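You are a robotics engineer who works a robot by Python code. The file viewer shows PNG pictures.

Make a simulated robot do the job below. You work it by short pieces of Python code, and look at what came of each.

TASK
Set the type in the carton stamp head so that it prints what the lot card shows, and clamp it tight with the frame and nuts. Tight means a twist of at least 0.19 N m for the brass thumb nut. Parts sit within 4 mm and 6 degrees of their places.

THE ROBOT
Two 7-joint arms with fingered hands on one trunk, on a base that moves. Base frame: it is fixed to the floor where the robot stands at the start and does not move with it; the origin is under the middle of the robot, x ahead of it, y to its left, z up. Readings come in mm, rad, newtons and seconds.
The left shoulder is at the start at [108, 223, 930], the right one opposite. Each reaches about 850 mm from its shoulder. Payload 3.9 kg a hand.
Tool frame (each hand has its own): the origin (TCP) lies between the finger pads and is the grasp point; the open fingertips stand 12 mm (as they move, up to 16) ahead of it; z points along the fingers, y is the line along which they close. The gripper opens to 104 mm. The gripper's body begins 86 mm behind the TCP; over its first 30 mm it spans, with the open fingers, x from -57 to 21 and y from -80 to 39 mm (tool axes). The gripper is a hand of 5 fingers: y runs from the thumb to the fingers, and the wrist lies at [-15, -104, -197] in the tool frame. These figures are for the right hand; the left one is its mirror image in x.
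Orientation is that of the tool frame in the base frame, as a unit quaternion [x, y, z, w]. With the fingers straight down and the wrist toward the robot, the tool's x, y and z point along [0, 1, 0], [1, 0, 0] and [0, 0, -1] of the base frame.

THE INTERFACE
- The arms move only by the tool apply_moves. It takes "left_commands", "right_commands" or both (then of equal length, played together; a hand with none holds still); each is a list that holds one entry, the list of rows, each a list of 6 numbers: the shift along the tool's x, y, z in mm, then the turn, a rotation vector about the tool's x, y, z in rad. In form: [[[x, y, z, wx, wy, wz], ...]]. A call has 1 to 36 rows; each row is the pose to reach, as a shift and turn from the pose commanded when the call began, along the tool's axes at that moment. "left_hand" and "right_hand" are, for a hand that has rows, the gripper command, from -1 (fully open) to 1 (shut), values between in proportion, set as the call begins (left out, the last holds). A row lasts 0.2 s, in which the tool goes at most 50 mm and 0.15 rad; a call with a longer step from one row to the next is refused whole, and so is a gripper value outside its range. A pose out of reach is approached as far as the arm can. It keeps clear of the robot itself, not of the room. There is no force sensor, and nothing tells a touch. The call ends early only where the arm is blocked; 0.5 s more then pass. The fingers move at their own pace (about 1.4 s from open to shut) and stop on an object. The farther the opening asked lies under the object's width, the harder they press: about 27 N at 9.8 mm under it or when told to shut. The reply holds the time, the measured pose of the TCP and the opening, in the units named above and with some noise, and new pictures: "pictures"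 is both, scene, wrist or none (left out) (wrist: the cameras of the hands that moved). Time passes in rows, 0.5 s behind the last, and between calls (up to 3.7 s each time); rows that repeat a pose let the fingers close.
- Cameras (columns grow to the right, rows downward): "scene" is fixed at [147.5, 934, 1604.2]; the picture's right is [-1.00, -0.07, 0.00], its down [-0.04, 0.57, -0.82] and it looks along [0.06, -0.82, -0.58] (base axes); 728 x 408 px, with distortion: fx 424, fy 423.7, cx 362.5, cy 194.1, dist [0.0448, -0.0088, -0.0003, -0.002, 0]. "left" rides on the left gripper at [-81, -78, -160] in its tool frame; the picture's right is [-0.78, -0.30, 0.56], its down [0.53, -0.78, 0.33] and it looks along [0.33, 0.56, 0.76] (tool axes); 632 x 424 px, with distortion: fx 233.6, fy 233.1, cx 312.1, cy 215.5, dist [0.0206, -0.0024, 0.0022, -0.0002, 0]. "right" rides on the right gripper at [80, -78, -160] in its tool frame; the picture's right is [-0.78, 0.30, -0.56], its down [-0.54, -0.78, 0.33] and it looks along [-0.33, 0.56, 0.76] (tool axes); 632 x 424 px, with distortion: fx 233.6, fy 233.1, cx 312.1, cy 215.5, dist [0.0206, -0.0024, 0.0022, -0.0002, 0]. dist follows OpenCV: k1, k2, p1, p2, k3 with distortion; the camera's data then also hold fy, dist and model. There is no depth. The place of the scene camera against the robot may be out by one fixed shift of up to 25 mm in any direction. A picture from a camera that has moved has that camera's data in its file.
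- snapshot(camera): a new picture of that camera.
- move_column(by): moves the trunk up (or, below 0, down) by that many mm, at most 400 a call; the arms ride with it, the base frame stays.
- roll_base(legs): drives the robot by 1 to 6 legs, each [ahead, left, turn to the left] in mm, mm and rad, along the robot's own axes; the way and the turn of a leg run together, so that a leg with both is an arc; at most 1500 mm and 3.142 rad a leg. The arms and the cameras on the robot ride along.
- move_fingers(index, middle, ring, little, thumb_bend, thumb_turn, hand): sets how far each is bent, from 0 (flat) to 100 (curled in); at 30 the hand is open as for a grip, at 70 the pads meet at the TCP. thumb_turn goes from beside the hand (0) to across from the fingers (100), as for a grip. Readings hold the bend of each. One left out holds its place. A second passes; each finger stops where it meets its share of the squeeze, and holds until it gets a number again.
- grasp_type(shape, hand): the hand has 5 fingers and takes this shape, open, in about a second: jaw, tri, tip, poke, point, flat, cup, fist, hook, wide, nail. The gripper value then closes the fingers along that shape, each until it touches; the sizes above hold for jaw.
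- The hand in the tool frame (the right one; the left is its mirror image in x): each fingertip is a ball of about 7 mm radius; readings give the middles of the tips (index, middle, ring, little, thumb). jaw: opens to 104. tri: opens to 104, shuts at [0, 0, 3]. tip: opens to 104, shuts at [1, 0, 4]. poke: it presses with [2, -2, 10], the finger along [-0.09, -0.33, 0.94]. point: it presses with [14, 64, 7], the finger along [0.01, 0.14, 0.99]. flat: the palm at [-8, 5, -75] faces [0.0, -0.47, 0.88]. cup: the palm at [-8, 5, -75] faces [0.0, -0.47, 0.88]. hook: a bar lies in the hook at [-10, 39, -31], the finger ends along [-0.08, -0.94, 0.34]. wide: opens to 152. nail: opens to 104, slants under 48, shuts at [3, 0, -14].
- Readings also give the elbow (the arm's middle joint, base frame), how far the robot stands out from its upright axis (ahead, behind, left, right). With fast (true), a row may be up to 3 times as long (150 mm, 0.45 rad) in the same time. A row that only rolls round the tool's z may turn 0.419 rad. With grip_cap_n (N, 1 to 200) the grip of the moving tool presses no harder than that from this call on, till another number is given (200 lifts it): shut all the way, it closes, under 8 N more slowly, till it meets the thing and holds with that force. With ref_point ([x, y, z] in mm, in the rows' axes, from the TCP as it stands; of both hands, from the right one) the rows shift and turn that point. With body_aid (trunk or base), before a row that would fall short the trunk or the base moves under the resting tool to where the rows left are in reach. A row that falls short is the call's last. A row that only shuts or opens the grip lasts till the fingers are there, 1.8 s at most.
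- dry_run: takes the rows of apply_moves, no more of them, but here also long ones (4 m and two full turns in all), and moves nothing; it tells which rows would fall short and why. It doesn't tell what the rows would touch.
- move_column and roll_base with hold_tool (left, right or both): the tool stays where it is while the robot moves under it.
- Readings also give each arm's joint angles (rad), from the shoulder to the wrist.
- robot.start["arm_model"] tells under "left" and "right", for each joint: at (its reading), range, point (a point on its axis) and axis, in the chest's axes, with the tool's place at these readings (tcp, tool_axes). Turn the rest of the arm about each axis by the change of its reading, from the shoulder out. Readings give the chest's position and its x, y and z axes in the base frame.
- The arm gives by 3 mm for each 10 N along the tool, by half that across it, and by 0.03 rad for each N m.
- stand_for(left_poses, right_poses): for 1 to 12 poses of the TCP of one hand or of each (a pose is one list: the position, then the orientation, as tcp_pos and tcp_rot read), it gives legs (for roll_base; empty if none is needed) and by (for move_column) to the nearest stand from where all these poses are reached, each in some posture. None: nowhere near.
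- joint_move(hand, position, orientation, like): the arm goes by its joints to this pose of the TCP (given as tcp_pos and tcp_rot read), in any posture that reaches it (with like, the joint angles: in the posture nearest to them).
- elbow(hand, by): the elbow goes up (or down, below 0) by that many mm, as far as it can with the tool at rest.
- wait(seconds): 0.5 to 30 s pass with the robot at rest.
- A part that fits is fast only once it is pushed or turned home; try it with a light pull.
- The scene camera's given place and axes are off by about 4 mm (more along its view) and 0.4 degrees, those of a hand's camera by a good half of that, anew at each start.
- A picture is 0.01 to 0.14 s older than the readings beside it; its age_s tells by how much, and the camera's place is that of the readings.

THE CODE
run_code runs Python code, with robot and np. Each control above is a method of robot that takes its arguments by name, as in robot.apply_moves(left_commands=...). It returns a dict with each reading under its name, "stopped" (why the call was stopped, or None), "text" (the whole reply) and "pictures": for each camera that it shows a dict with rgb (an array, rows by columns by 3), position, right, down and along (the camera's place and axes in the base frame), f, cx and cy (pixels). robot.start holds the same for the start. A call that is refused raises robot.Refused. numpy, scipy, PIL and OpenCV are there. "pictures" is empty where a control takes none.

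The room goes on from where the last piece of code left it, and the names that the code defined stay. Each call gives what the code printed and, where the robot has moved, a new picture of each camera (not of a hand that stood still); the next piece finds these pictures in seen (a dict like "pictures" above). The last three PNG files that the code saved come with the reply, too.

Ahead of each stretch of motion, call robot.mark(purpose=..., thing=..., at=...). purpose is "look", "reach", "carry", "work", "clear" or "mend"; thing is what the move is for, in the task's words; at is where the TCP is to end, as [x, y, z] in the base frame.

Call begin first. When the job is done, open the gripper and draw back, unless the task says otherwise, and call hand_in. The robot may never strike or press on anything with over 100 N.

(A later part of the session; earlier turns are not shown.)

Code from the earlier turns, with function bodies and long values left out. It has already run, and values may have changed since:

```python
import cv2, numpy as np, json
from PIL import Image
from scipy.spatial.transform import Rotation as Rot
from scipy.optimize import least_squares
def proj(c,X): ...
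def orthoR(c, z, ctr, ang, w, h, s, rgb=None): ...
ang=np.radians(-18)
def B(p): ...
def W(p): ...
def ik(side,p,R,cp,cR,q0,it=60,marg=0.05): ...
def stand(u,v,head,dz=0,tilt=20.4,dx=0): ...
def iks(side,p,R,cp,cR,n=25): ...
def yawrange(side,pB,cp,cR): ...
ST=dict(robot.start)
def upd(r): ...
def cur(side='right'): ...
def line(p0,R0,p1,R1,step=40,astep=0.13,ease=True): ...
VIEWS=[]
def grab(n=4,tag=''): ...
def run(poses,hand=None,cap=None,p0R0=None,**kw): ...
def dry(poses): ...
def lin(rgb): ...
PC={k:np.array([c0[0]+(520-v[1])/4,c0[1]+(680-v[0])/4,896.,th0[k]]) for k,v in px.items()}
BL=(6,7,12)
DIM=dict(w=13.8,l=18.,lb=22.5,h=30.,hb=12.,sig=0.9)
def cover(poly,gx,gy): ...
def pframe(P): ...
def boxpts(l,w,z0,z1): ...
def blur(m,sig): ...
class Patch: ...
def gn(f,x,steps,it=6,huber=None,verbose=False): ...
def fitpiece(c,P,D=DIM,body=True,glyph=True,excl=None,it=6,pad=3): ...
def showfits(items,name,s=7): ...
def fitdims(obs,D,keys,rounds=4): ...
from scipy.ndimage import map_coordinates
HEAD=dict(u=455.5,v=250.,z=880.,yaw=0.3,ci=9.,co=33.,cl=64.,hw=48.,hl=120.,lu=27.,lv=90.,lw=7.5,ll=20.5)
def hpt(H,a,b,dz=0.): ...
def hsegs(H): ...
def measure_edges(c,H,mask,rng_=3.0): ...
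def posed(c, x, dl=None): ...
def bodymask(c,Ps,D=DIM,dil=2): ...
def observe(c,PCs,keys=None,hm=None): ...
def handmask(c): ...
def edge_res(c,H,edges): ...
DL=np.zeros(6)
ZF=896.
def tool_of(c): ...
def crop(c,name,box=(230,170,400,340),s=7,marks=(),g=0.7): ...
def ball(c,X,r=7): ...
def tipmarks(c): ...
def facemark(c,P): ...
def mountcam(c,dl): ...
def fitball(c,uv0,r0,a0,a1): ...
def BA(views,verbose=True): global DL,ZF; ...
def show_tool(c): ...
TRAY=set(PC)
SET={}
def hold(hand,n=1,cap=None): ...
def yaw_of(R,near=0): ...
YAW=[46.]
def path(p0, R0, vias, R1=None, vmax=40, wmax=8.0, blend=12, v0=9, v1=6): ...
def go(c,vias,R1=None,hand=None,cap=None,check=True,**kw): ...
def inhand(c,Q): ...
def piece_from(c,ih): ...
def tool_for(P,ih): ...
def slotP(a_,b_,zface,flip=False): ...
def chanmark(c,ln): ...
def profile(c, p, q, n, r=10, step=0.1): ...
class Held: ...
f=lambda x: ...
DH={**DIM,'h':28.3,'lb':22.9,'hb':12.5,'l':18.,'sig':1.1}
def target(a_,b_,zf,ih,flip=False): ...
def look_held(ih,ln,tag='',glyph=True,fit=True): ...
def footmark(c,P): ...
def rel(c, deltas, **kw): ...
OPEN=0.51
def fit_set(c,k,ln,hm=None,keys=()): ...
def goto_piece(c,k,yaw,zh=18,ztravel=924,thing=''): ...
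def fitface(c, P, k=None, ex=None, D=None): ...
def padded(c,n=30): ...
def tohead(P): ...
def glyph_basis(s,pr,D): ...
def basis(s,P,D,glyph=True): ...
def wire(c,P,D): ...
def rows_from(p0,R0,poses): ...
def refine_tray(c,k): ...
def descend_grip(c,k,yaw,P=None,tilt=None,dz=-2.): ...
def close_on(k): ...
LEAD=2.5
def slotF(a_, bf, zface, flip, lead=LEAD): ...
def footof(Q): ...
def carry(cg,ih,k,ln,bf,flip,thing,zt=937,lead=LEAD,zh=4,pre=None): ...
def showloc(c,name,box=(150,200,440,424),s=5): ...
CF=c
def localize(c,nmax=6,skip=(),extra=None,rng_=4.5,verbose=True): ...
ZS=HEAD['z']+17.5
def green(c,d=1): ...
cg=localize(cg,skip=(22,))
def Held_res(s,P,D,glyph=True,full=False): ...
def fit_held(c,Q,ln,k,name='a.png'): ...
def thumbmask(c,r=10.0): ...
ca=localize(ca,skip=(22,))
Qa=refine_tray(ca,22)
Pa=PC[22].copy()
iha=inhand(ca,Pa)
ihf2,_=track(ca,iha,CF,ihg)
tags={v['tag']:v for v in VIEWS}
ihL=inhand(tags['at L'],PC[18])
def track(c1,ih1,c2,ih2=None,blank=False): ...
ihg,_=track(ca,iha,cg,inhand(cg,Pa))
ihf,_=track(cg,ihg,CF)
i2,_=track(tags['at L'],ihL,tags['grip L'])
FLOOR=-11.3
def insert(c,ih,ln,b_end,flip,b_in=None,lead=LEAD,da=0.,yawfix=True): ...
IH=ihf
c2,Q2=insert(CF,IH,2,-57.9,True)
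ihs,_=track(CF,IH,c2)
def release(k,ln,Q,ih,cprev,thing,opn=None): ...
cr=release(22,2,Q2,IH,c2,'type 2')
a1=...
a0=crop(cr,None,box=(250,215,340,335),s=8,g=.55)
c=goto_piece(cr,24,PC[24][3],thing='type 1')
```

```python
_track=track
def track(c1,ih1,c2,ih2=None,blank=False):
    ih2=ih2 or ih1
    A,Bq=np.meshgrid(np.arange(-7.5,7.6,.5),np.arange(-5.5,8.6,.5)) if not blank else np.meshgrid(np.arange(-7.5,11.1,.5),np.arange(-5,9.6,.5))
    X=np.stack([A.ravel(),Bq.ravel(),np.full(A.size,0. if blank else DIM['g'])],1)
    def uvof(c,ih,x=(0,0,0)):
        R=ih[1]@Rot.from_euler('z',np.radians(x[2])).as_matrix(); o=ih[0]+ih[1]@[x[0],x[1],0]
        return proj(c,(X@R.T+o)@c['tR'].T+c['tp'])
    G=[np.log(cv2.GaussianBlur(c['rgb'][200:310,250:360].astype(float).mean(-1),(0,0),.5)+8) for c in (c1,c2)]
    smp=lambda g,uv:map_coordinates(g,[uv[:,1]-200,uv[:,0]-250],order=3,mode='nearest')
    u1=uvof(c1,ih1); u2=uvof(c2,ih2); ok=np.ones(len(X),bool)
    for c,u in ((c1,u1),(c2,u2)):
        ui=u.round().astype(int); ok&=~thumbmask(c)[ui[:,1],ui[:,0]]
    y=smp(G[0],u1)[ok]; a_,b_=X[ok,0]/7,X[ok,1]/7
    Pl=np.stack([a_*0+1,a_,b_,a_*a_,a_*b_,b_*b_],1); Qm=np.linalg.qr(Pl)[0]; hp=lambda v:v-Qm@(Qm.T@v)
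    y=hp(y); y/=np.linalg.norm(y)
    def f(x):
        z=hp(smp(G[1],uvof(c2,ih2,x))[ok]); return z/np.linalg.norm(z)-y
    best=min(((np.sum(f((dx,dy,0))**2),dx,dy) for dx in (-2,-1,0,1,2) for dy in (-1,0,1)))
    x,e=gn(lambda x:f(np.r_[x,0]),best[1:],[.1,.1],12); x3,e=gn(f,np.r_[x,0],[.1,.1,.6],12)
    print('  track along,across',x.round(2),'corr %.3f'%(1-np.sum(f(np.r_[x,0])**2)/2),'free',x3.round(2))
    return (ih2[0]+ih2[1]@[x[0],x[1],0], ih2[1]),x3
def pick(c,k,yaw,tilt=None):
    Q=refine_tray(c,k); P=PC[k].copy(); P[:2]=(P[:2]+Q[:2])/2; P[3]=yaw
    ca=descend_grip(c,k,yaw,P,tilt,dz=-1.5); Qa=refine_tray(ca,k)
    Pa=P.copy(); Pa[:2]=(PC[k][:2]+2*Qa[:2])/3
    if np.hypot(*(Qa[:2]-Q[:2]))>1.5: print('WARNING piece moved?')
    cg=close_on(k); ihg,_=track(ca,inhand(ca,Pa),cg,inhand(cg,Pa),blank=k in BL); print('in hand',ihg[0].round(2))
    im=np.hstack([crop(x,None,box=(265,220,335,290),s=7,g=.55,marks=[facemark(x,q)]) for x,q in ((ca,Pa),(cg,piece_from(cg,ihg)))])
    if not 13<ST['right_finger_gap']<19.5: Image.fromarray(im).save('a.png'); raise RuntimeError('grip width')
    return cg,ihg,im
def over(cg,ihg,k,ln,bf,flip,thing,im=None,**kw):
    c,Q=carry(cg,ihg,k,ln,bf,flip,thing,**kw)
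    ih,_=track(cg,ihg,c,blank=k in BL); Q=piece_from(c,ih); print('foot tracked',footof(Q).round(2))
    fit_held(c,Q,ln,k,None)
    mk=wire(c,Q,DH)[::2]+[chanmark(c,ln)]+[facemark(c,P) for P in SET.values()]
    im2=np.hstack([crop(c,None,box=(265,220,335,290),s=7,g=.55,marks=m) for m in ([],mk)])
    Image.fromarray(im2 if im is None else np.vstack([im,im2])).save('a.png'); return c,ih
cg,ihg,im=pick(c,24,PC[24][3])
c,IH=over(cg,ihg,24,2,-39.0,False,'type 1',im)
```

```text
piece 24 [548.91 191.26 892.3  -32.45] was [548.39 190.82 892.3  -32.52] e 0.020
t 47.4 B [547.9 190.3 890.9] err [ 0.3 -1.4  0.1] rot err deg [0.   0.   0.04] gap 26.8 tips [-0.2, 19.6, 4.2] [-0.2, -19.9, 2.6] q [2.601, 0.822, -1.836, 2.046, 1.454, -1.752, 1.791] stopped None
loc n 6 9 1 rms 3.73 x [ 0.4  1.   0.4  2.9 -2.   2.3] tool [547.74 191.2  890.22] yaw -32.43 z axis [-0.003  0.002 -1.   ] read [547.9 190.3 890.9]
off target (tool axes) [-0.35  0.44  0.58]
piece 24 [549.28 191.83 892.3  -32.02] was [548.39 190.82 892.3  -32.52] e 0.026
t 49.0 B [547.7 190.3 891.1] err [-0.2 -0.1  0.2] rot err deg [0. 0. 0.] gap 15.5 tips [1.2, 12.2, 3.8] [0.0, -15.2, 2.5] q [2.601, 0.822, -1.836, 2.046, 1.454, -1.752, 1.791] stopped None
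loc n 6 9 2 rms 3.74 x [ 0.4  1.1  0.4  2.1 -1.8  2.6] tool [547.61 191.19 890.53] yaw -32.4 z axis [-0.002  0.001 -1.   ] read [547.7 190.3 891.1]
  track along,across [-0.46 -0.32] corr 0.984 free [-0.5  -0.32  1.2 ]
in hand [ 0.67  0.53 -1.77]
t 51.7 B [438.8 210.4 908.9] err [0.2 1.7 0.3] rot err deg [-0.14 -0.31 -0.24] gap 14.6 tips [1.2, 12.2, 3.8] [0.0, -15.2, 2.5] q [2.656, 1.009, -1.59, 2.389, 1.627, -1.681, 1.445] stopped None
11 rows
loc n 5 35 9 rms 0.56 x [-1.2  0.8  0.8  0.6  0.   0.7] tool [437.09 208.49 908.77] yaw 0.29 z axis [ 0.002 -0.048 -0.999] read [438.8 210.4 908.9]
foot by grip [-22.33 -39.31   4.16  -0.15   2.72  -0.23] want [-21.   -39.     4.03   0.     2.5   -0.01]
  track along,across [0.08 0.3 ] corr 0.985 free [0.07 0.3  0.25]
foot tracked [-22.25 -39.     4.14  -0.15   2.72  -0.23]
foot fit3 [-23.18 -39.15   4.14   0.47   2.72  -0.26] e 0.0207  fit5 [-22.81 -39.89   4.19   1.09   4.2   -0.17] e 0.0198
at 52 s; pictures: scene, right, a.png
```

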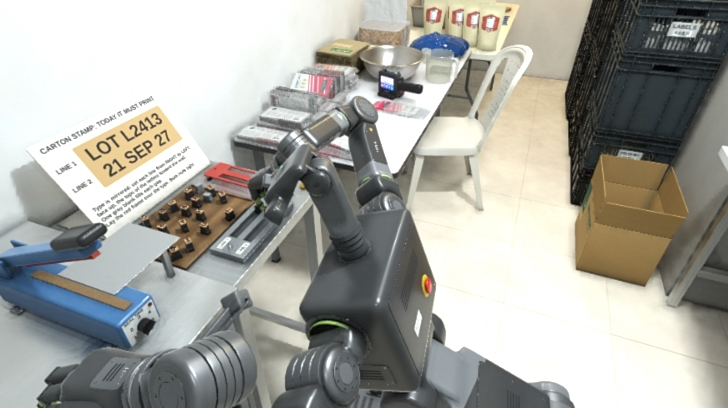

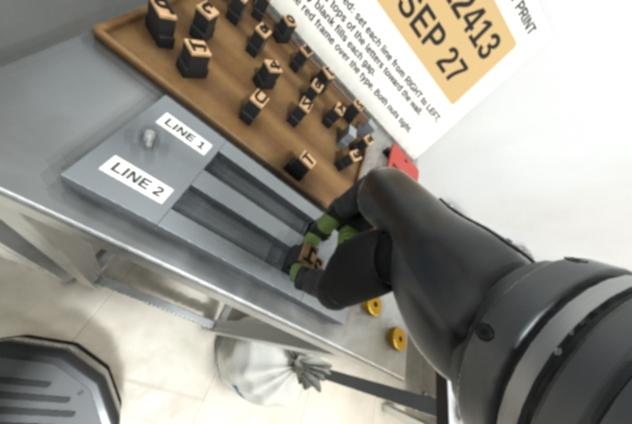

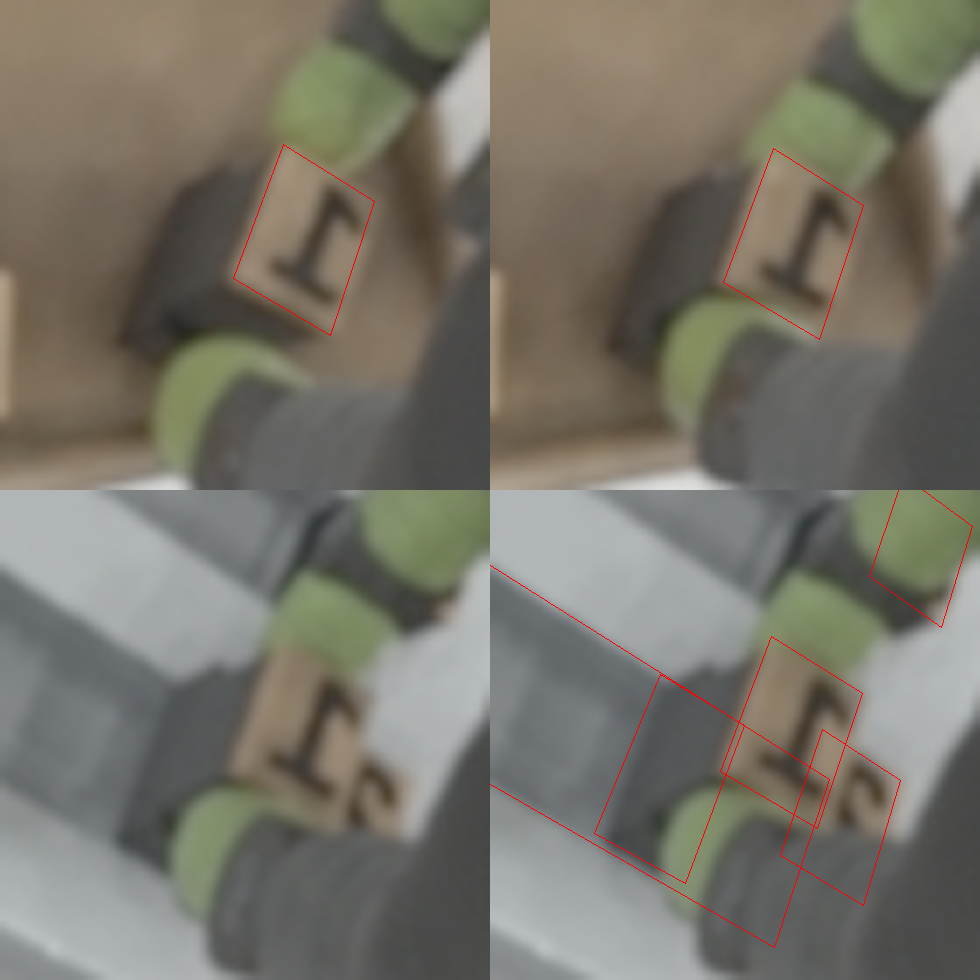

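```python
tags={v['tag']:v for v in VIEWS}; ca=tags['at 24']; cg=tags['grip 24']
print({k:(proj(ca,W(PC[k][:3]))-o[0]).round(2) for k,o in ca['obs'].items()}); print([(e[0],round(float(r*e[3]),2),round(e[4],2)) for e,r in zip(ca['edges'],edge_res(ca,HEAD,ca['edges']))])
def solve_pose(c,x):
    for rep in range(3):
        kk=list(c['obs'])
        def f(x):
            cc_=posed(c,x,DL); out=[x/np.array([1.2,1.2,1.2,2.5,2.5,2.5]),edge_res(cc_,HEAD,c['edges'])/1.5]
            if kk: out.append(((proj(cc_,W(np.array([PC[k][:3] for k in kk])))-np.array([c['obs'][k][0] for k in kk]))/np.array([0.6 if k in(1,2,19) else 0.25 for k in kk])[:,None]).ravel())
            return np.concatenate(out)
        s=least_squares(f,x,loss='soft_l1',f_scale=1.5,max_nfev=15); x=s.x
        ne=len(c['edges']); re=abs(s.fun[6:6+ne]); rp=np.linalg.norm(s.fun[6+ne:].reshape(-1,2),axis=1)
        if (re<3.5).all() and (rp<4.5).all(): break
        if rep<2: c['edges']=[e for e,r in zip(c['edges'],re) if r<3.5]; c['obs']={k:c['obs'][k] for k,r in zip(kk,rp) if r<4.5}
    return x,s
def localize(c,nmax=6,skip=(),extra=None,rng_=4.5,verbose=True):
    x=c.get('x0',np.zeros(6)); c.update(posed(c,x,DL)); hm=handmask(c)
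    others={**{k:PC[k] for k in TRAY},**SET}
    if extra is not None: hm=hm|extra
    cand=[]
    for k in TRAY:
        if k in skip or k in BL: continue
        X=W(PC[k][:3]); 
        if (X-c['position'])@c['along']<70: continue
        uv=proj(c,X)
        if 25<uv[0]<607 and 25<uv[1]<400 and not hm[int(uv[1]),int(uv[0])]: cand.append((np.linalg.norm(X-c['position'])+(150 if k in(1,2,19) else 0),k))
    keys=[k for d,k in sorted(cand)][:nmax+2]; c['obs']={}
    for k in keys:
        if len(c['obs'])<nmax: c['obs'].update(observe(c,others,[k],hm))
    em=hm|bodymask(c,list(SET.values()),dil=1) if SET else hm
    for rep,rg in enumerate((rng_,2.5,1.5)):
        c['edges']=[e for e in measure_edges(c,HEAD,em,rg) if not(e[0].startswith('seam') and (rep==0 or e[4]<0.04))]
        x,s=solve_pose(c,x); c['x']=x.copy(); c.update(posed(c,x,DL))
    c['tp'],c['tR']=tool_of(c)
    nv=sum(e[0][:2] in('ce','lb','se') for e in c['edges'])
    if verbose: print('loc n',len(c['obs']),len(c['edges']),nv,'rms %.2f'%np.sqrt(np.mean(s.fun**2)),'x',x.round(1),end=' '); show_tool(c)
    return c
TRAY.add(24); ca=localize(ca,skip=(24,),nmax=9); cg=localize(cg,skip=(24,),nmax=9); Qa=refine_tray(ca,24); TRAY.discard(24)
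Pa=PC[24].copy(); Pa[:2]=(PC[24][:2]+2*Qa[:2])/3
ihg,_=track(ca,inhand(ca,Pa),cg,inhand(cg,Pa)); print(ihg[0]); IH,_=track(cg,ihg,c); Q=piece_from(c,IH); print(footof(Q).round(2)); Q1,Q2=fit_held(c,Q,2,24)
```

```text
{21: array([4.22, 0.03]), 23: array([0.18, 0.03]), 16: array([1.96, 0.66]), 14: array([-0.59, -0.04]), 10: array([-0.56, -0.41]), 17: array([-0.17,  0.27])}
[('ci1_1', -0.1, 0.46), ('ci1_2', -0.1, 0.48), ('co1_2', 0.8, 0.06), ('ci1_3', 0.0, 0.49), ('co1_5', 0.29, 0.08), ('far2', 0.1, 0.38), ('far3', 0.3, 0.38), ('far4', 0.51, 0.35), ('seam1_2', 0.41, 0.51)]
loc n 7 10 1 rms 1.00 x [ 0.6  1.4  0.4  1.6 -1.8  1. ] tool [547.68 191.4  890.37] yaw -32.51 z axis [-0.002  0.001 -1.   ] read [547.9 190.3 890.9]
loc n 7 9 2 rms 1.07 x [ 0.8  1.4  0.5  1.1 -1.   0.9] tool [547.56 191.38 890.74] yaw -32.5 z axis [-0.003 -0.001 -1.   ] read [547.7 190.3 891.1]
piece 24 [549.25 191.93 892.3  -32.07] was [548.39 190.82 892.3  -32.52] e 0.026
  track along,across [-0.43 -0.35] corr 0.984 free [-0.47 -0.35  1.2 ]
[ 0.553  0.658 -1.563]
  track along,across [0.08 0.3 ] corr 0.984 free [0.07 0.31 0.25]
[-22.13 -39.09   3.94  -0.05   2.65  -0.22]
foot fit3 [-23.09 -39.21   3.94   0.42   2.64  -0.24] e 0.0207  fit5 [-22.67 -40.01   3.99   1.12   4.22  -0.27] e 0.0198
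at 52 s; pictures: a.png
```

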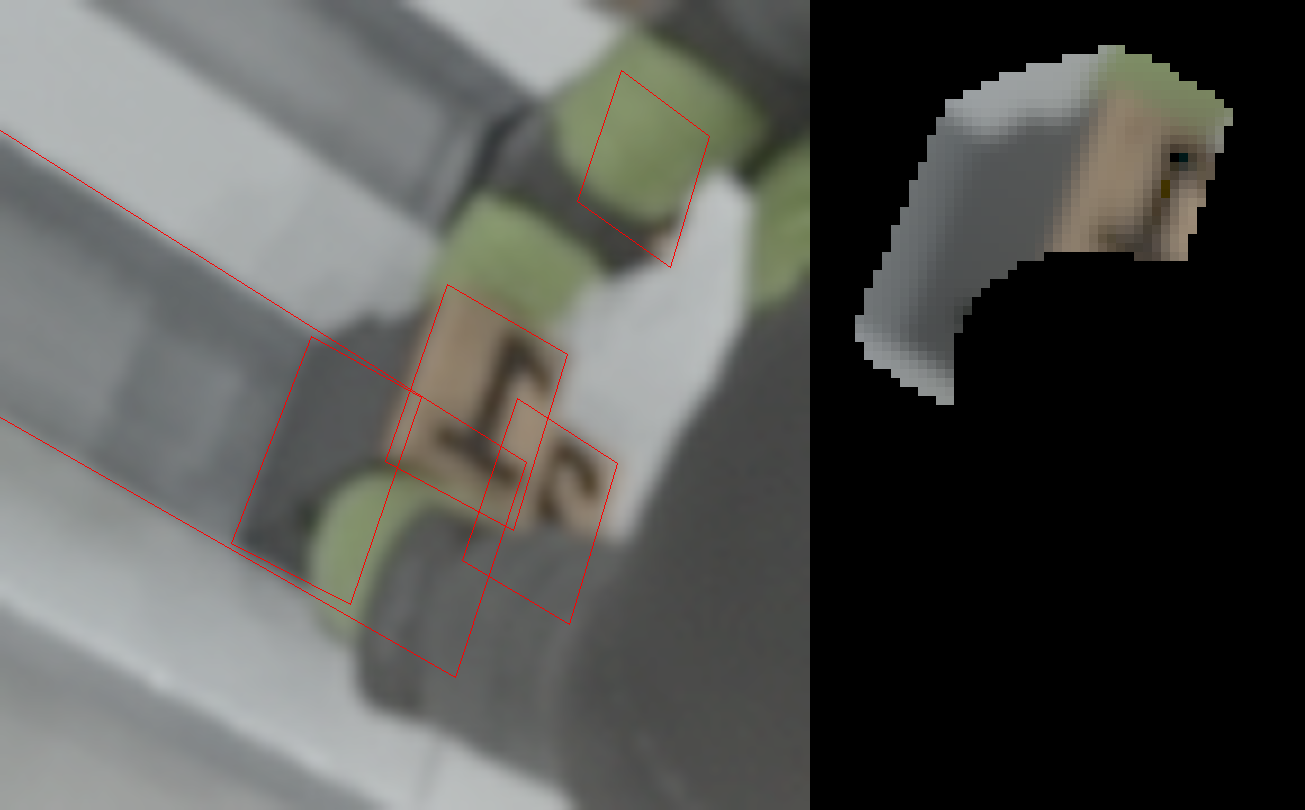

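```python
def blend_ih(c,Q,Q1,Q2,w=(.35,.45,.2)):
    F=[footof(q) for q in (Q,Q1,Q2)]; da=sum(wi*(f[0]-F[0][0]) for wi,f in zip(w,F)); db=w[1]*(F[1][1]-F[0][1]); dy=0.3*np.clip(F[1][3]-F[0][3],-3,3)
    Qn=Q.copy(); Qn[0]+=np.clip(da,-1,1); Qn[1]+=np.clip(db,-.7,.7); Qn[3]+=dy; print('foot used',footof(Qn).round(2)); return inhand(c,Qn)
IH=blend_ih(c,Q,Q1,Q2)
def seat(c,ih,k,ln,b_end,flip,**kw):
    c2,Q2=insert(c,ih,ln,b_end,flip,**kw); ihs,x=track(c,ih,c2,blank=k in BL)
    mk=wire(c2,Q2,DH)[:1]+[chanmark(c2,ln)]+[facemark(c2,P) for P in SET.values()]
    im=np.hstack([crop(c2,None,box=(265,220,335,290),s=7,g=.55,marks=m) for m in ([],mk)]); Image.fromarray(im).save('a.png')
    ok=np.hypot(*x[:2])<1.6 and abs(footof(Q2)[2]-FLOOR)<2.0
    return c2,Q2,ok,im
c2,Q2,ok,im=seat(c,IH,24,2,-44.0,False); print(ok)
crop(ca,'b.png',box=(60,100,330,330),s=5,marks=[facemark(ca,PC[k]) for k in (21,16,14,10,23,17,11)])
```

```text
foot used [-22.67 -39.14   3.94   0.09   2.65  -0.23]
t 53.6 B [440.7 204.8 894. ] err [1.8 1.2 0.1] rot err deg [ 0.23 -0.09 -0.01] gap 14.6 tips [1.2, 12.2, 3.8] [0.6, -15.0, 2.6] q [2.621, 1.038, -1.602, 2.416, 1.587, -1.662, 1.447] stopped None
loc n 5 35 9 rms 0.73 x [-1.1  0.3  0.4  1.1  0.9 -0.2] tool [439.08 204.46 894.31] yaw 0.3 z axis [-0.002 -0.042 -0.999] read [440.7 204.8 894. ]
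foot by grip [-20.79 -43.01 -10.52   0.1    2.28  -0.02] want -21.0 -44.0
  track along,across [-0.1  -0.41] corr 0.992 free [-0.11 -0.42  0.59]
True
at 54 s; pictures: scene, right, a.png, b.png
```

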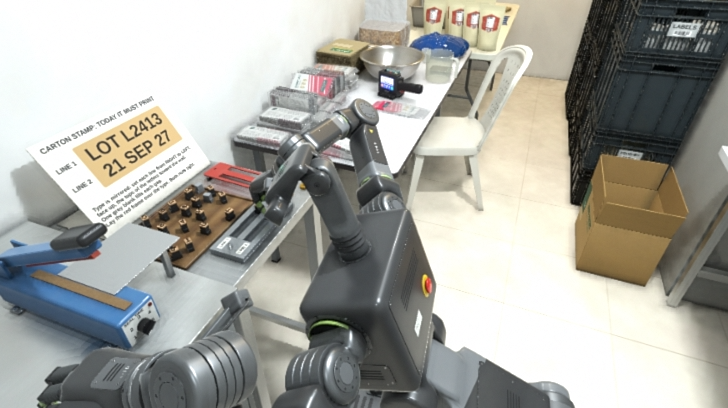

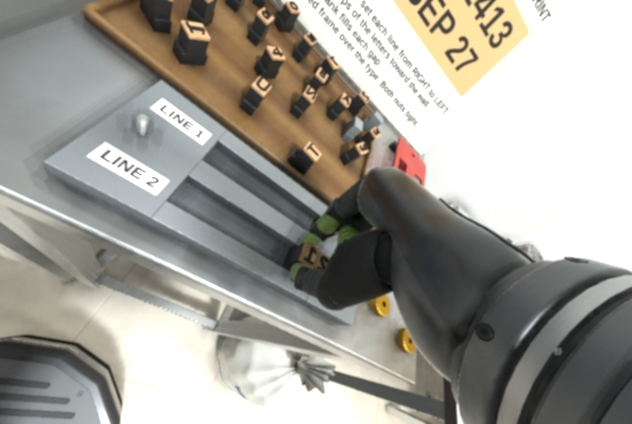

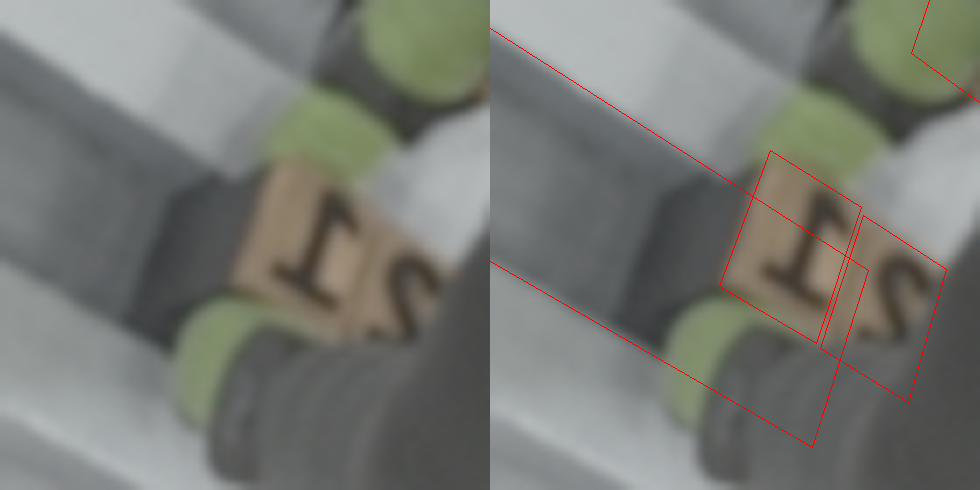

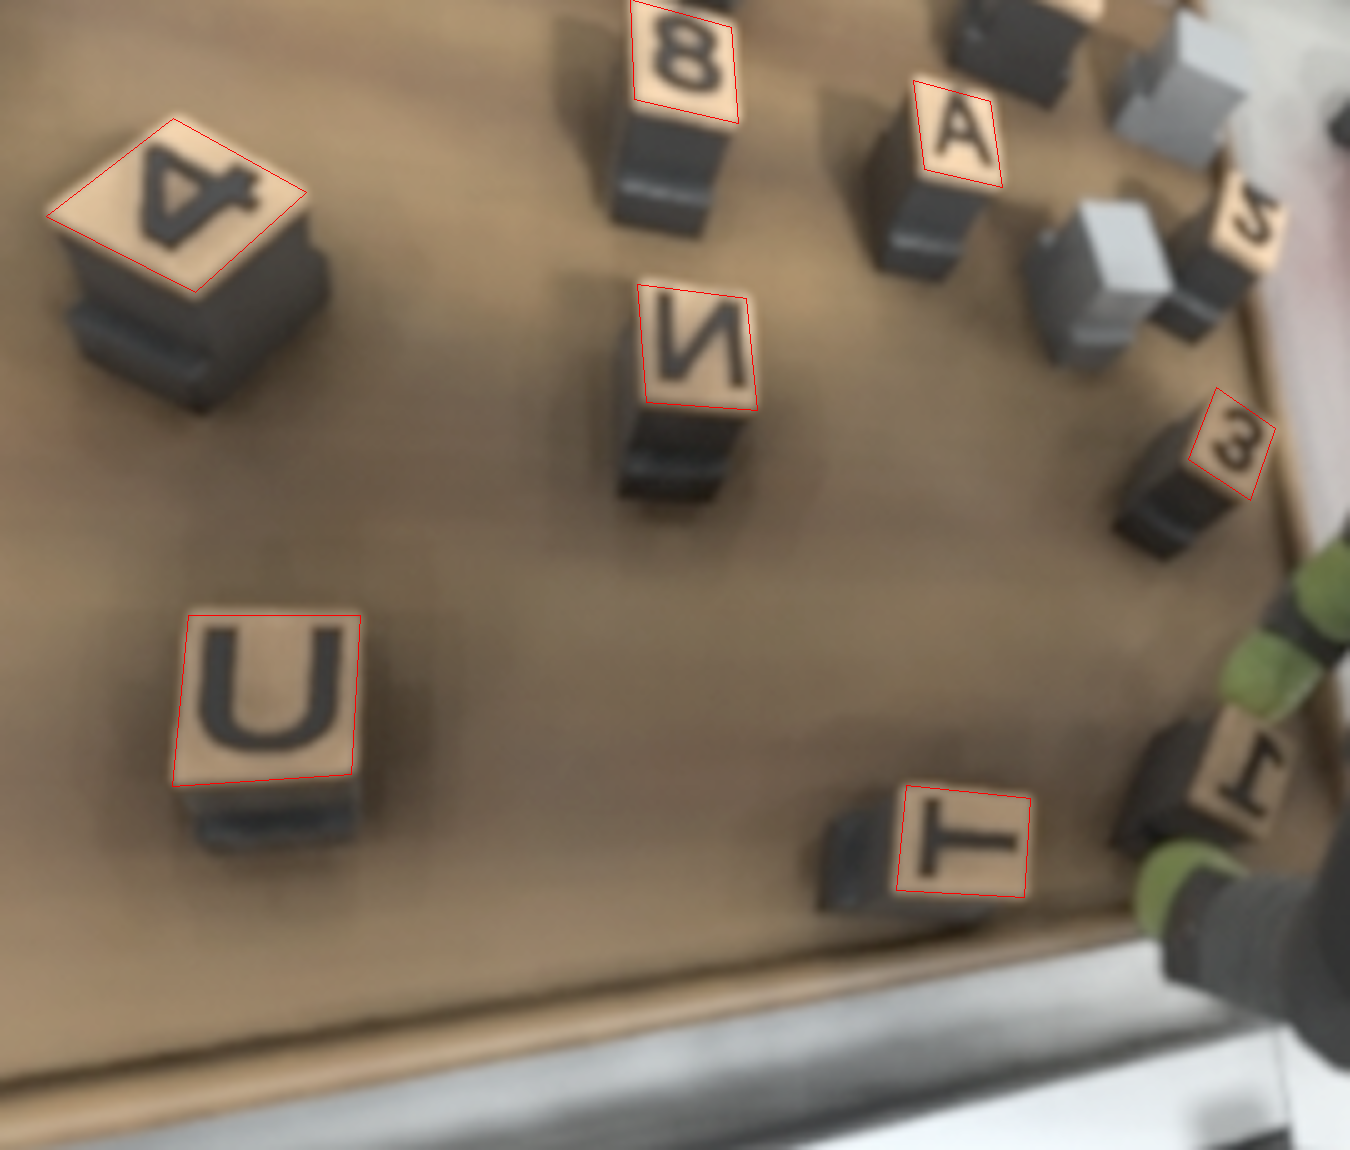

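```python
def finish(k,ln,Q2,ih,c2,thing,nk,nyaw,nthing,im=None,opn=None,**kw):
    cr=release(k,ln,Q2,ih,c2,thing,opn)
    ims=[crop(cr,None,box=(265,220,335,290),s=7,g=.55,marks=m) for m in ([],[chanmark(cr,ln)]+[facemark(cr,P) for P in SET.values()])]
    Image.fromarray(np.hstack(ims) if im is None else np.vstack([im,np.hstack(ims)])).save('a.png')
    if nk is None: return cr
    c=goto_piece(cr,nk,nyaw,thing=nthing,**kw); Q=refine_tray(c,nk)
    crop(c,'b.png',box=(180,150,400,330),s=5,marks=tipmarks(c)+[facemark(c,PC[nk])]); return c
c=finish(24,2,Q2,IH,c2,'type 1',2,-24.,'type O')
Image.fromarray(orthoR(c,ZF+1,W([680,330,0]),ang,230,160,6)).save('c.png')
```

```text
t 55.2 B [440.9 204.9 893.6] err [ 0.2  0.1 -0.4] rot err deg [0. 0. 0.] gap 25.6 tips [0.0, 20.1, 4.1] [0.4, -20.9, 3.1] q [2.621, 1.037, -1.602, 2.417, 1.587, -1.662, 1.449] stopped None
loc n 5 35 9 rms 0.67 x [-1.1  0.3  0.4  1.1  0.7 -0.2] tool [439.15 204.57 893.88] yaw 0.33 z axis [-0.002 -0.042 -0.999] read [440.9 204.9 893.6]
  track along,across [-0.14 -0.19] corr 0.988 free [-0.14 -0.19  0.15]
settled: by letter [-21.14 -42.5 ] 0.0  by face [-20.71 -42.31] 1.9
t 58.5 B [726.9 345.  909.5] err [ 1.1 -0.  -0.8] rot err deg [ 0.08 -0.09  0.26] gap 25.7 tips [0.0, 20.1, 4.1] [0.4, -20.9, 3.1] q [2.351, 0.211, -1.763, 1.059, 1.353, -1.548, 1.339] stopped None
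14 rows
loc n 4 0 0 rms 0.63 x [ 1.3  0.3 -0.2  0.1 -1.1  0.3] tool [726.58 344.75 909.12] yaw -23.75 z axis [ 0.     0.001 -1.   ] read [726.9 345.  909.5]
piece 2 [726.81 344.81 892.3  -25.11] was [726.82 344.54 892.3  -22.05] e 0.030
at 59 s; pictures: scene, right, a.png, b.png, c.png
```

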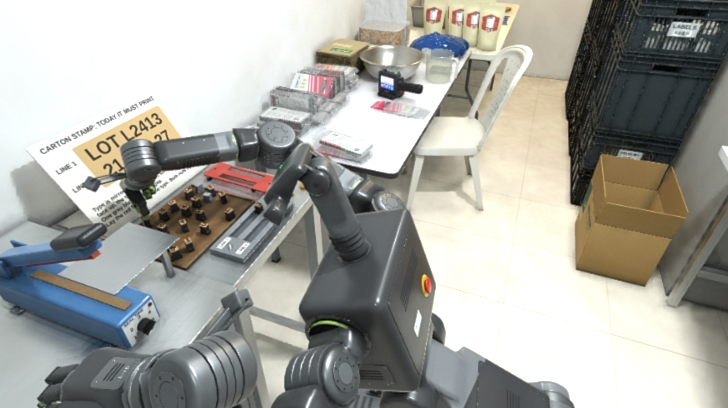

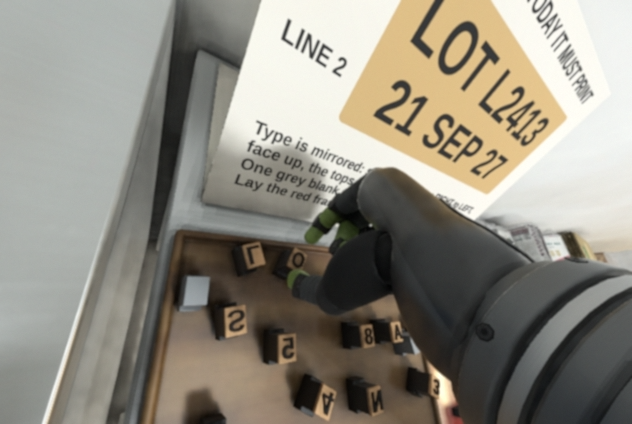

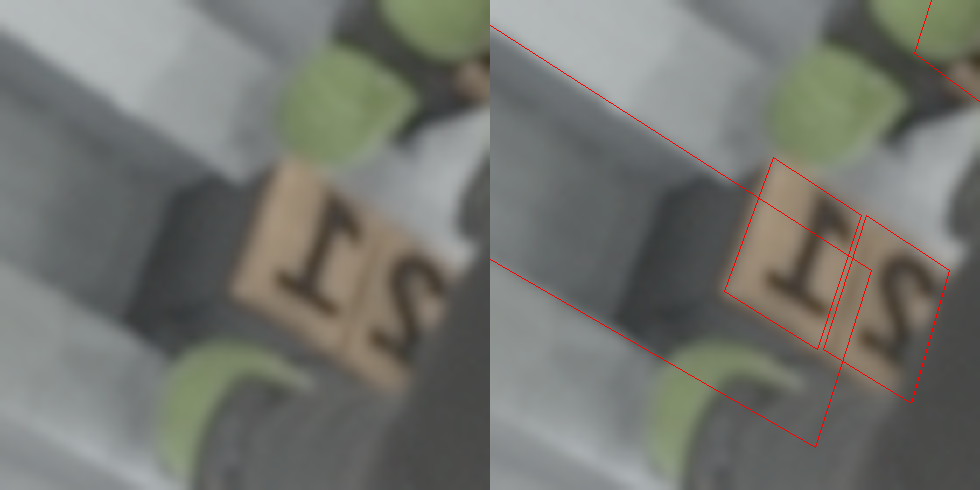

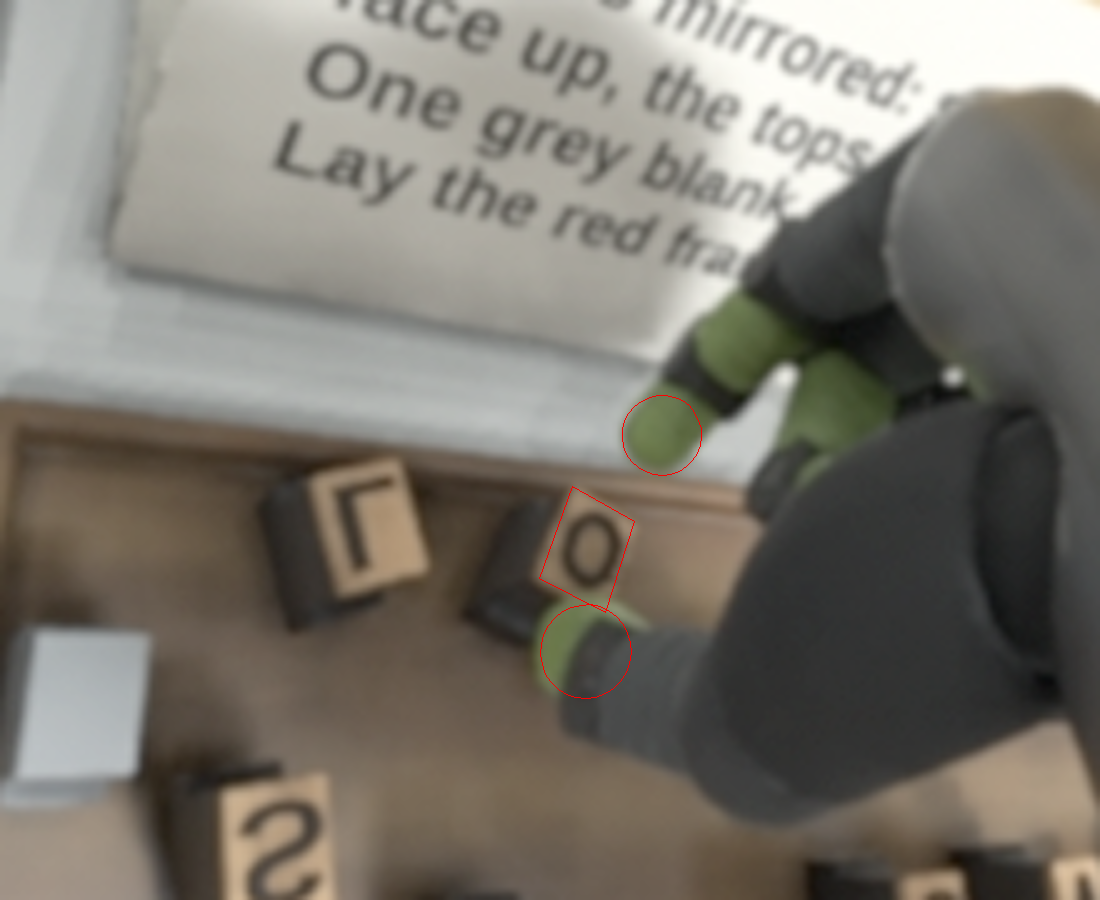

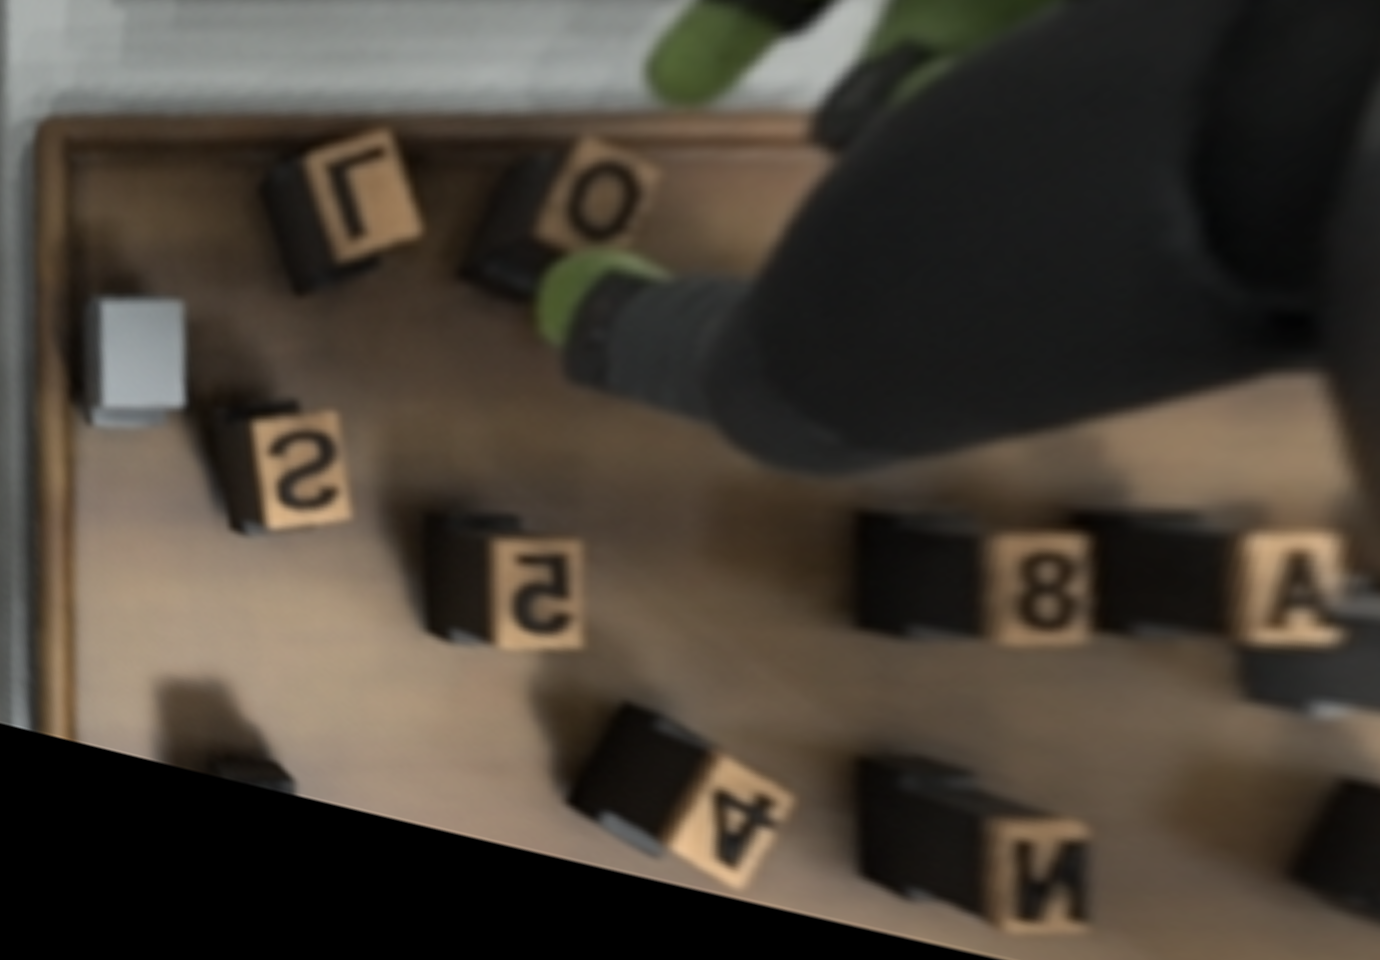

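```python
GW=[4.0]
def glyph_basis(s,pr,D):
    q=np.array([[1,1],[1,-1],[-1,-1],[-1,1.]])*8
    Hm=cv2.getPerspectiveTransform(pr(np.c_[q,np.full(4,D['g'])]).astype(np.float32),q.astype(np.float32))
    den=Hm[2,0]*s.gx+Hm[2,1]*s.gy+Hm[2,2]; A=((Hm[0,0]*s.gx+Hm[0,1]*s.gy+Hm[0,2])/den).astype(np.float32); Bq=((Hm[1,0]*s.gx+Hm[1,1]*s.gy+Hm[1,2])/den).astype(np.float32)
    gw=GW[0]; tb=[np.clip(1-abs(Bq-b_)/(gw/3),0,1) for b_ in np.linspace(-gw,gw,7)]; L=[]
    for a_ in np.linspace(-5.4,5.4,8):
        ta=np.clip(1-abs(A-a_)/1.543,0,1)
        for t_ in tb: L.append(ta*t_)
    return L
GW[0]=4.4
for k in (2,1,8,9,7):
    Q=refine_tray(c,k)
for k in (21,16,14): refine_tray(ca,k)
PC[2][3]=-26.3; PC[1][3]=17.6
cg,ihg,im=pick(c,2,-26.3)
c,IH=over(cg,ihg,2,1,-38.0,False,'type O',im)
```

```text
piece 2 [726.83 344.78 892.3  -25.39] was [726.82 344.54 892.3  -22.05] e 0.028
piece 1 [727.71 384.03 892.3   19.13] was [727.14 383.47 892.3   16.12] e 0.035
piece 8 [681.48 394.29 892.3    7.43] was [681.54 394.42 892.3    7.94] e 0.076
piece 9 [660.93 354.78 892.3   -0.28] was [661.16 354.92 892.3   -0.38] e 0.073
piece 7 [700.73 421.08 892.3   -0.09] was [699.2  419.45 892.3   -1.62] e 0.070
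piece 21 [565.36 312.21 892.3    0.55] was [565.1  312.24 892.3    0.37] e 0.059
piece 16 [613.8  270.41 892.3    0.5 ] was [613.3  270.44 892.3    2.17] e 0.073
piece 14 [623.17 322.66 892.3  -31.54] was [623.06 322.81 892.3  -29.38] e 0.074
piece 2 [726.83 344.78 892.3  -25.41] was [726.82 344.54 892.3  -26.3 ] e 0.027
t 59.7 B [725.4 345.2 892.3] err [-0.2 -0.1  1.5] rot err deg [-0.09 -0.07 -0.31] gap 25.7 tips [0.0, 20.1, 4.1] [0.4, -20.9, 3.1] q [2.325, 0.206, -1.773, 1.073, 1.333, -1.56, 1.407] stopped None
loc n 4 0 0 rms 0.66 x [ 1.   0.7 -0.5 -0.  -0.6  1.2] tool [726.12 345.31 891.17] yaw -26.59 z axis [-0.002 -0.002 -1.   ] read [725.4 345.2 892.3]
off target (tool axes) [ 0.27  0.38 -0.37]
piece 2 [727.08 345.7  892.3  -23.9 ] was [726.82 344.54 892.3  -26.3 ] e 0.028
t 61.1 B [725.3 345.1 892.3] err [-0.1 -0.   0. ] rot err deg [0. 0. 0.] gap 13.6 tips [0.6, 12.0, 4.5] [0.0, -15.2, 2.6] q [2.325, 0.206, -1.772, 1.073, 1.333, -1.56, 1.407] stopped None
loc n 4 0 0 rms 0.67 x [ 1.   0.7 -0.6  0.1 -0.6  1.2] tool [726.08 345.29 891.13] yaw -26.58 z axis [-0.002 -0.002 -1.   ] read [725.3 345.1 892.3]
  track along,across [-0.4  -0.16] corr 0.985 free [-0.4  -0.16  0.41]
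in hand [ 0.27  0.41 -1.17]
t 64.3 B [479.8 209.8 910.1] err [-0.8 -0.5  0.9] rot err deg [-0.06 -0.22 -0.1 ] gap 12.6 tips [1.8, 13.1, 3.8] [0.0, -15.2, 2.6] q [2.585, 0.983, -1.613, 2.272, 1.534, -1.651, 1.358] stopped None
14 rows
loc n 5 34 10 rms 0.60 x [-1.  -0.5 -0.4  0.4 -0.9  1.7] tool [479.24 209.78 909.78] yaw 0.05 z axis [ 0.001 -0.047 -0.999] read [479.8 209.8 910.1]
foot by grip [ 19.65 -38.61   4.58   0.02   2.58  -0.12] want [ 21.   -38.     4.03   0.     2.5   -0.01]
  track along,across [0.01 0.45] corr 0.931 free [-0.03  0.47  3.13]
foot tracked [ 19.67 -38.16   4.56   0.02   2.58  -0.12]
foot fit3 [ 18.81 -38.58   4.56   1.79   2.58  -0.2 ] e 0.0223  fit5 [ 19.51 -39.34   4.62   3.06   4.1   -1.86] e 0.0214
at 64 s; pictures: scene, right, a.png
```

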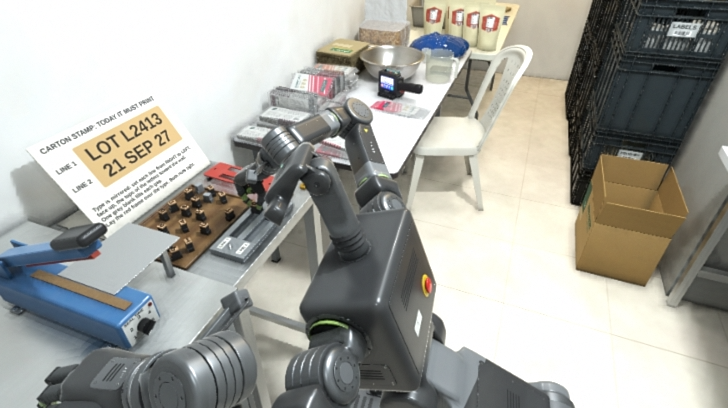

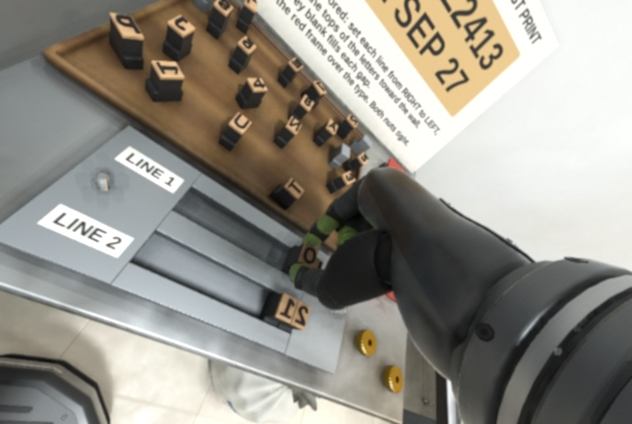

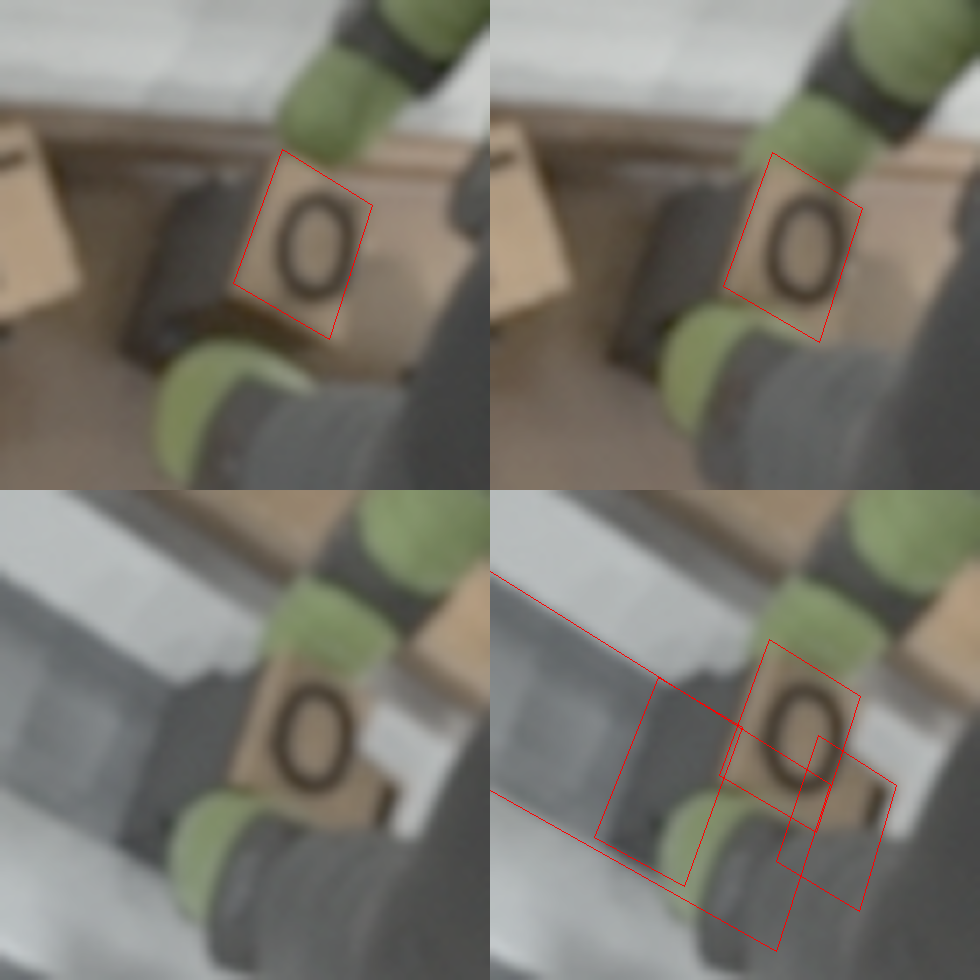

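```python
def over(cg,ihg,k,ln,bf,flip,thing,im=None,**kw):
    c,Q=carry(cg,ihg,k,ln,bf,flip,thing,**kw)
    ih,x=track(cg,ihg,c,blank=k in BL); Q=piece_from(c,ih); print('foot tracked',footof(Q).round(2))
    Q1,Q2=fit_held(c,Q,ln,k,None); ih=blend_ih(c,Q,Q1,Q2); Q=piece_from(c,ih)
    mk=wire(c,Q,DH)[::2]+[chanmark(c,ln)]+[facemark(c,P) for P in SET.values()]
    im2=np.hstack([crop(c,None,box=(265,220,335,290),s=7,g=.55,marks=m) for m in ([],mk)])
    Image.fromarray(im2 if im is None else np.vstack([im,im2])).save('a.png'); return c,ih
def pick(c,k,yaw,tilt=None):
    Q=refine_tray(c,k); P=PC[k].copy(); P[:2]=(P[:2]+Q[:2])/2; P[3]=yaw
    ca=descend_grip(c,k,yaw,P,tilt,dz=-1.5); Qa=refine_tray(ca,k)
    Pa=P.copy(); Pa[:2]=(P[:2]+Qa[:2])/2
    if np.hypot(*(Qa[:2]-Q[:2]))>1.5: print('WARNING piece moved?')
    cg=close_on(k); ihg,_=track(ca,inhand(ca,Pa),cg,inhand(cg,Pa),blank=k in BL); print('in hand',ihg[0].round(2))
    im=np.hstack([crop(x,None,box=(265,220,335,290),s=7,g=.55,marks=[facemark(x,q)]) for x,q in ((ca,Pa),(cg,piece_from(cg,ihg)))])
    T=np.array(ST['right_fingertips'])
    if not 24<T[0,1]-T[4,1]<33: Image.fromarray(im).save('a.png'); raise RuntimeError('grip width')
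    return cg,ihg,im
Q=piece_from(c,IH); Q1,Q2=fit_held(c,Q,1,2,None); IH=blend_ih(c,Q,Q1,Q2)
c2,Q2,ok,im=seat(c,IH,2,1,-44.3,False); print(ok)
if ok: c=finish(2,1,Q2,IH,c2,'type O',12,10.,'grey blank',im)
```

```text
foot fit3 [ 18.81 -38.58   4.56   1.79   2.58  -0.2 ] e 0.0223  fit5 [ 19.51 -39.34   4.62   3.06   4.1   -1.86] e 0.0214
foot used [ 19.26 -38.35   4.56   0.55   2.58  -0.14]
t 66.2 B [482.7 205.4 894.3] err [1.6 1.6 0.1] rot err deg [-0.08 -0.07  0.02] gap 12.6 tips [1.2, 12.2, 4.0] [1.5, -14.7, 2.9] q [2.601, 1.007, -1.663, 2.297, 1.51, -1.621, 1.367] stopped None
loc n 5 34 10 rms 0.63 x [-0.6  0.3  0.2  1.6 -1.  -0.5] tool [481.76 204.26 894.17] yaw -0.42 z axis [ 0.    -0.048 -0.999] read [482.7 205.4 894.3]
foot by grip [ 21.74 -43.89 -11.04   0.08   2.6   -0.09] want 21.0 -44.3
  track along,across [-0.3   0.07] corr 0.982 free [-0.3   0.07 -0.33]
True
t 67.8 B [482.6 204.9 894.2] err [-0.  -0.5 -0.1] rot err deg [-0.07 -0.09  0.  ] gap 24.1 tips [1.1, 20.1, 4.1] [0.4, -21.4, 2.6] q [2.601, 1.007, -1.663, 2.297, 1.51, -1.623, 1.367] stopped None
loc n 5 34 10 rms 0.68 x [-0.7  0.2  0.3  2.1 -1.2 -0.4] tool [481.75 203.72 894.04] yaw -0.43 z axis [ 0.    -0.048 -0.999] read [482.6 204.9 894.2]
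  track along,across [0.77 0.43] corr 0.967 free [ 0.79  0.42 -2.64]
settled: by letter [ 21.77 -42.76] 0.0  by face [ 21.78 -42.6 ] 1.1
t 70.3 B [645.5 196.  909.6] err [ 0.2 -0.2 -0.7] rot err deg [0.12 0.2  0.13] gap 24.2 tips [1.1, 20.1, 4.1] [0.4, -21.4, 2.6] q [2.4, 0.888, -1.667, 1.696, 1.463, -1.339, 0.778] stopped None
10 rows
loc n 5 0 0 rms 0.45 x [-1.3 -0.8  0.4 -1.   0.   0.3] tool [645.06 195.93 909.66] yaw 10.08 z axis [-0.006 -0.001 -1.   ] read [645.5 196.  909.6]
piece 12 [646.58 197.18 892.3   10.55] was [646.51 196.43 892.3   11.47] e 0.040
at 70 s; pictures: scene, right, a.png, b.png
```

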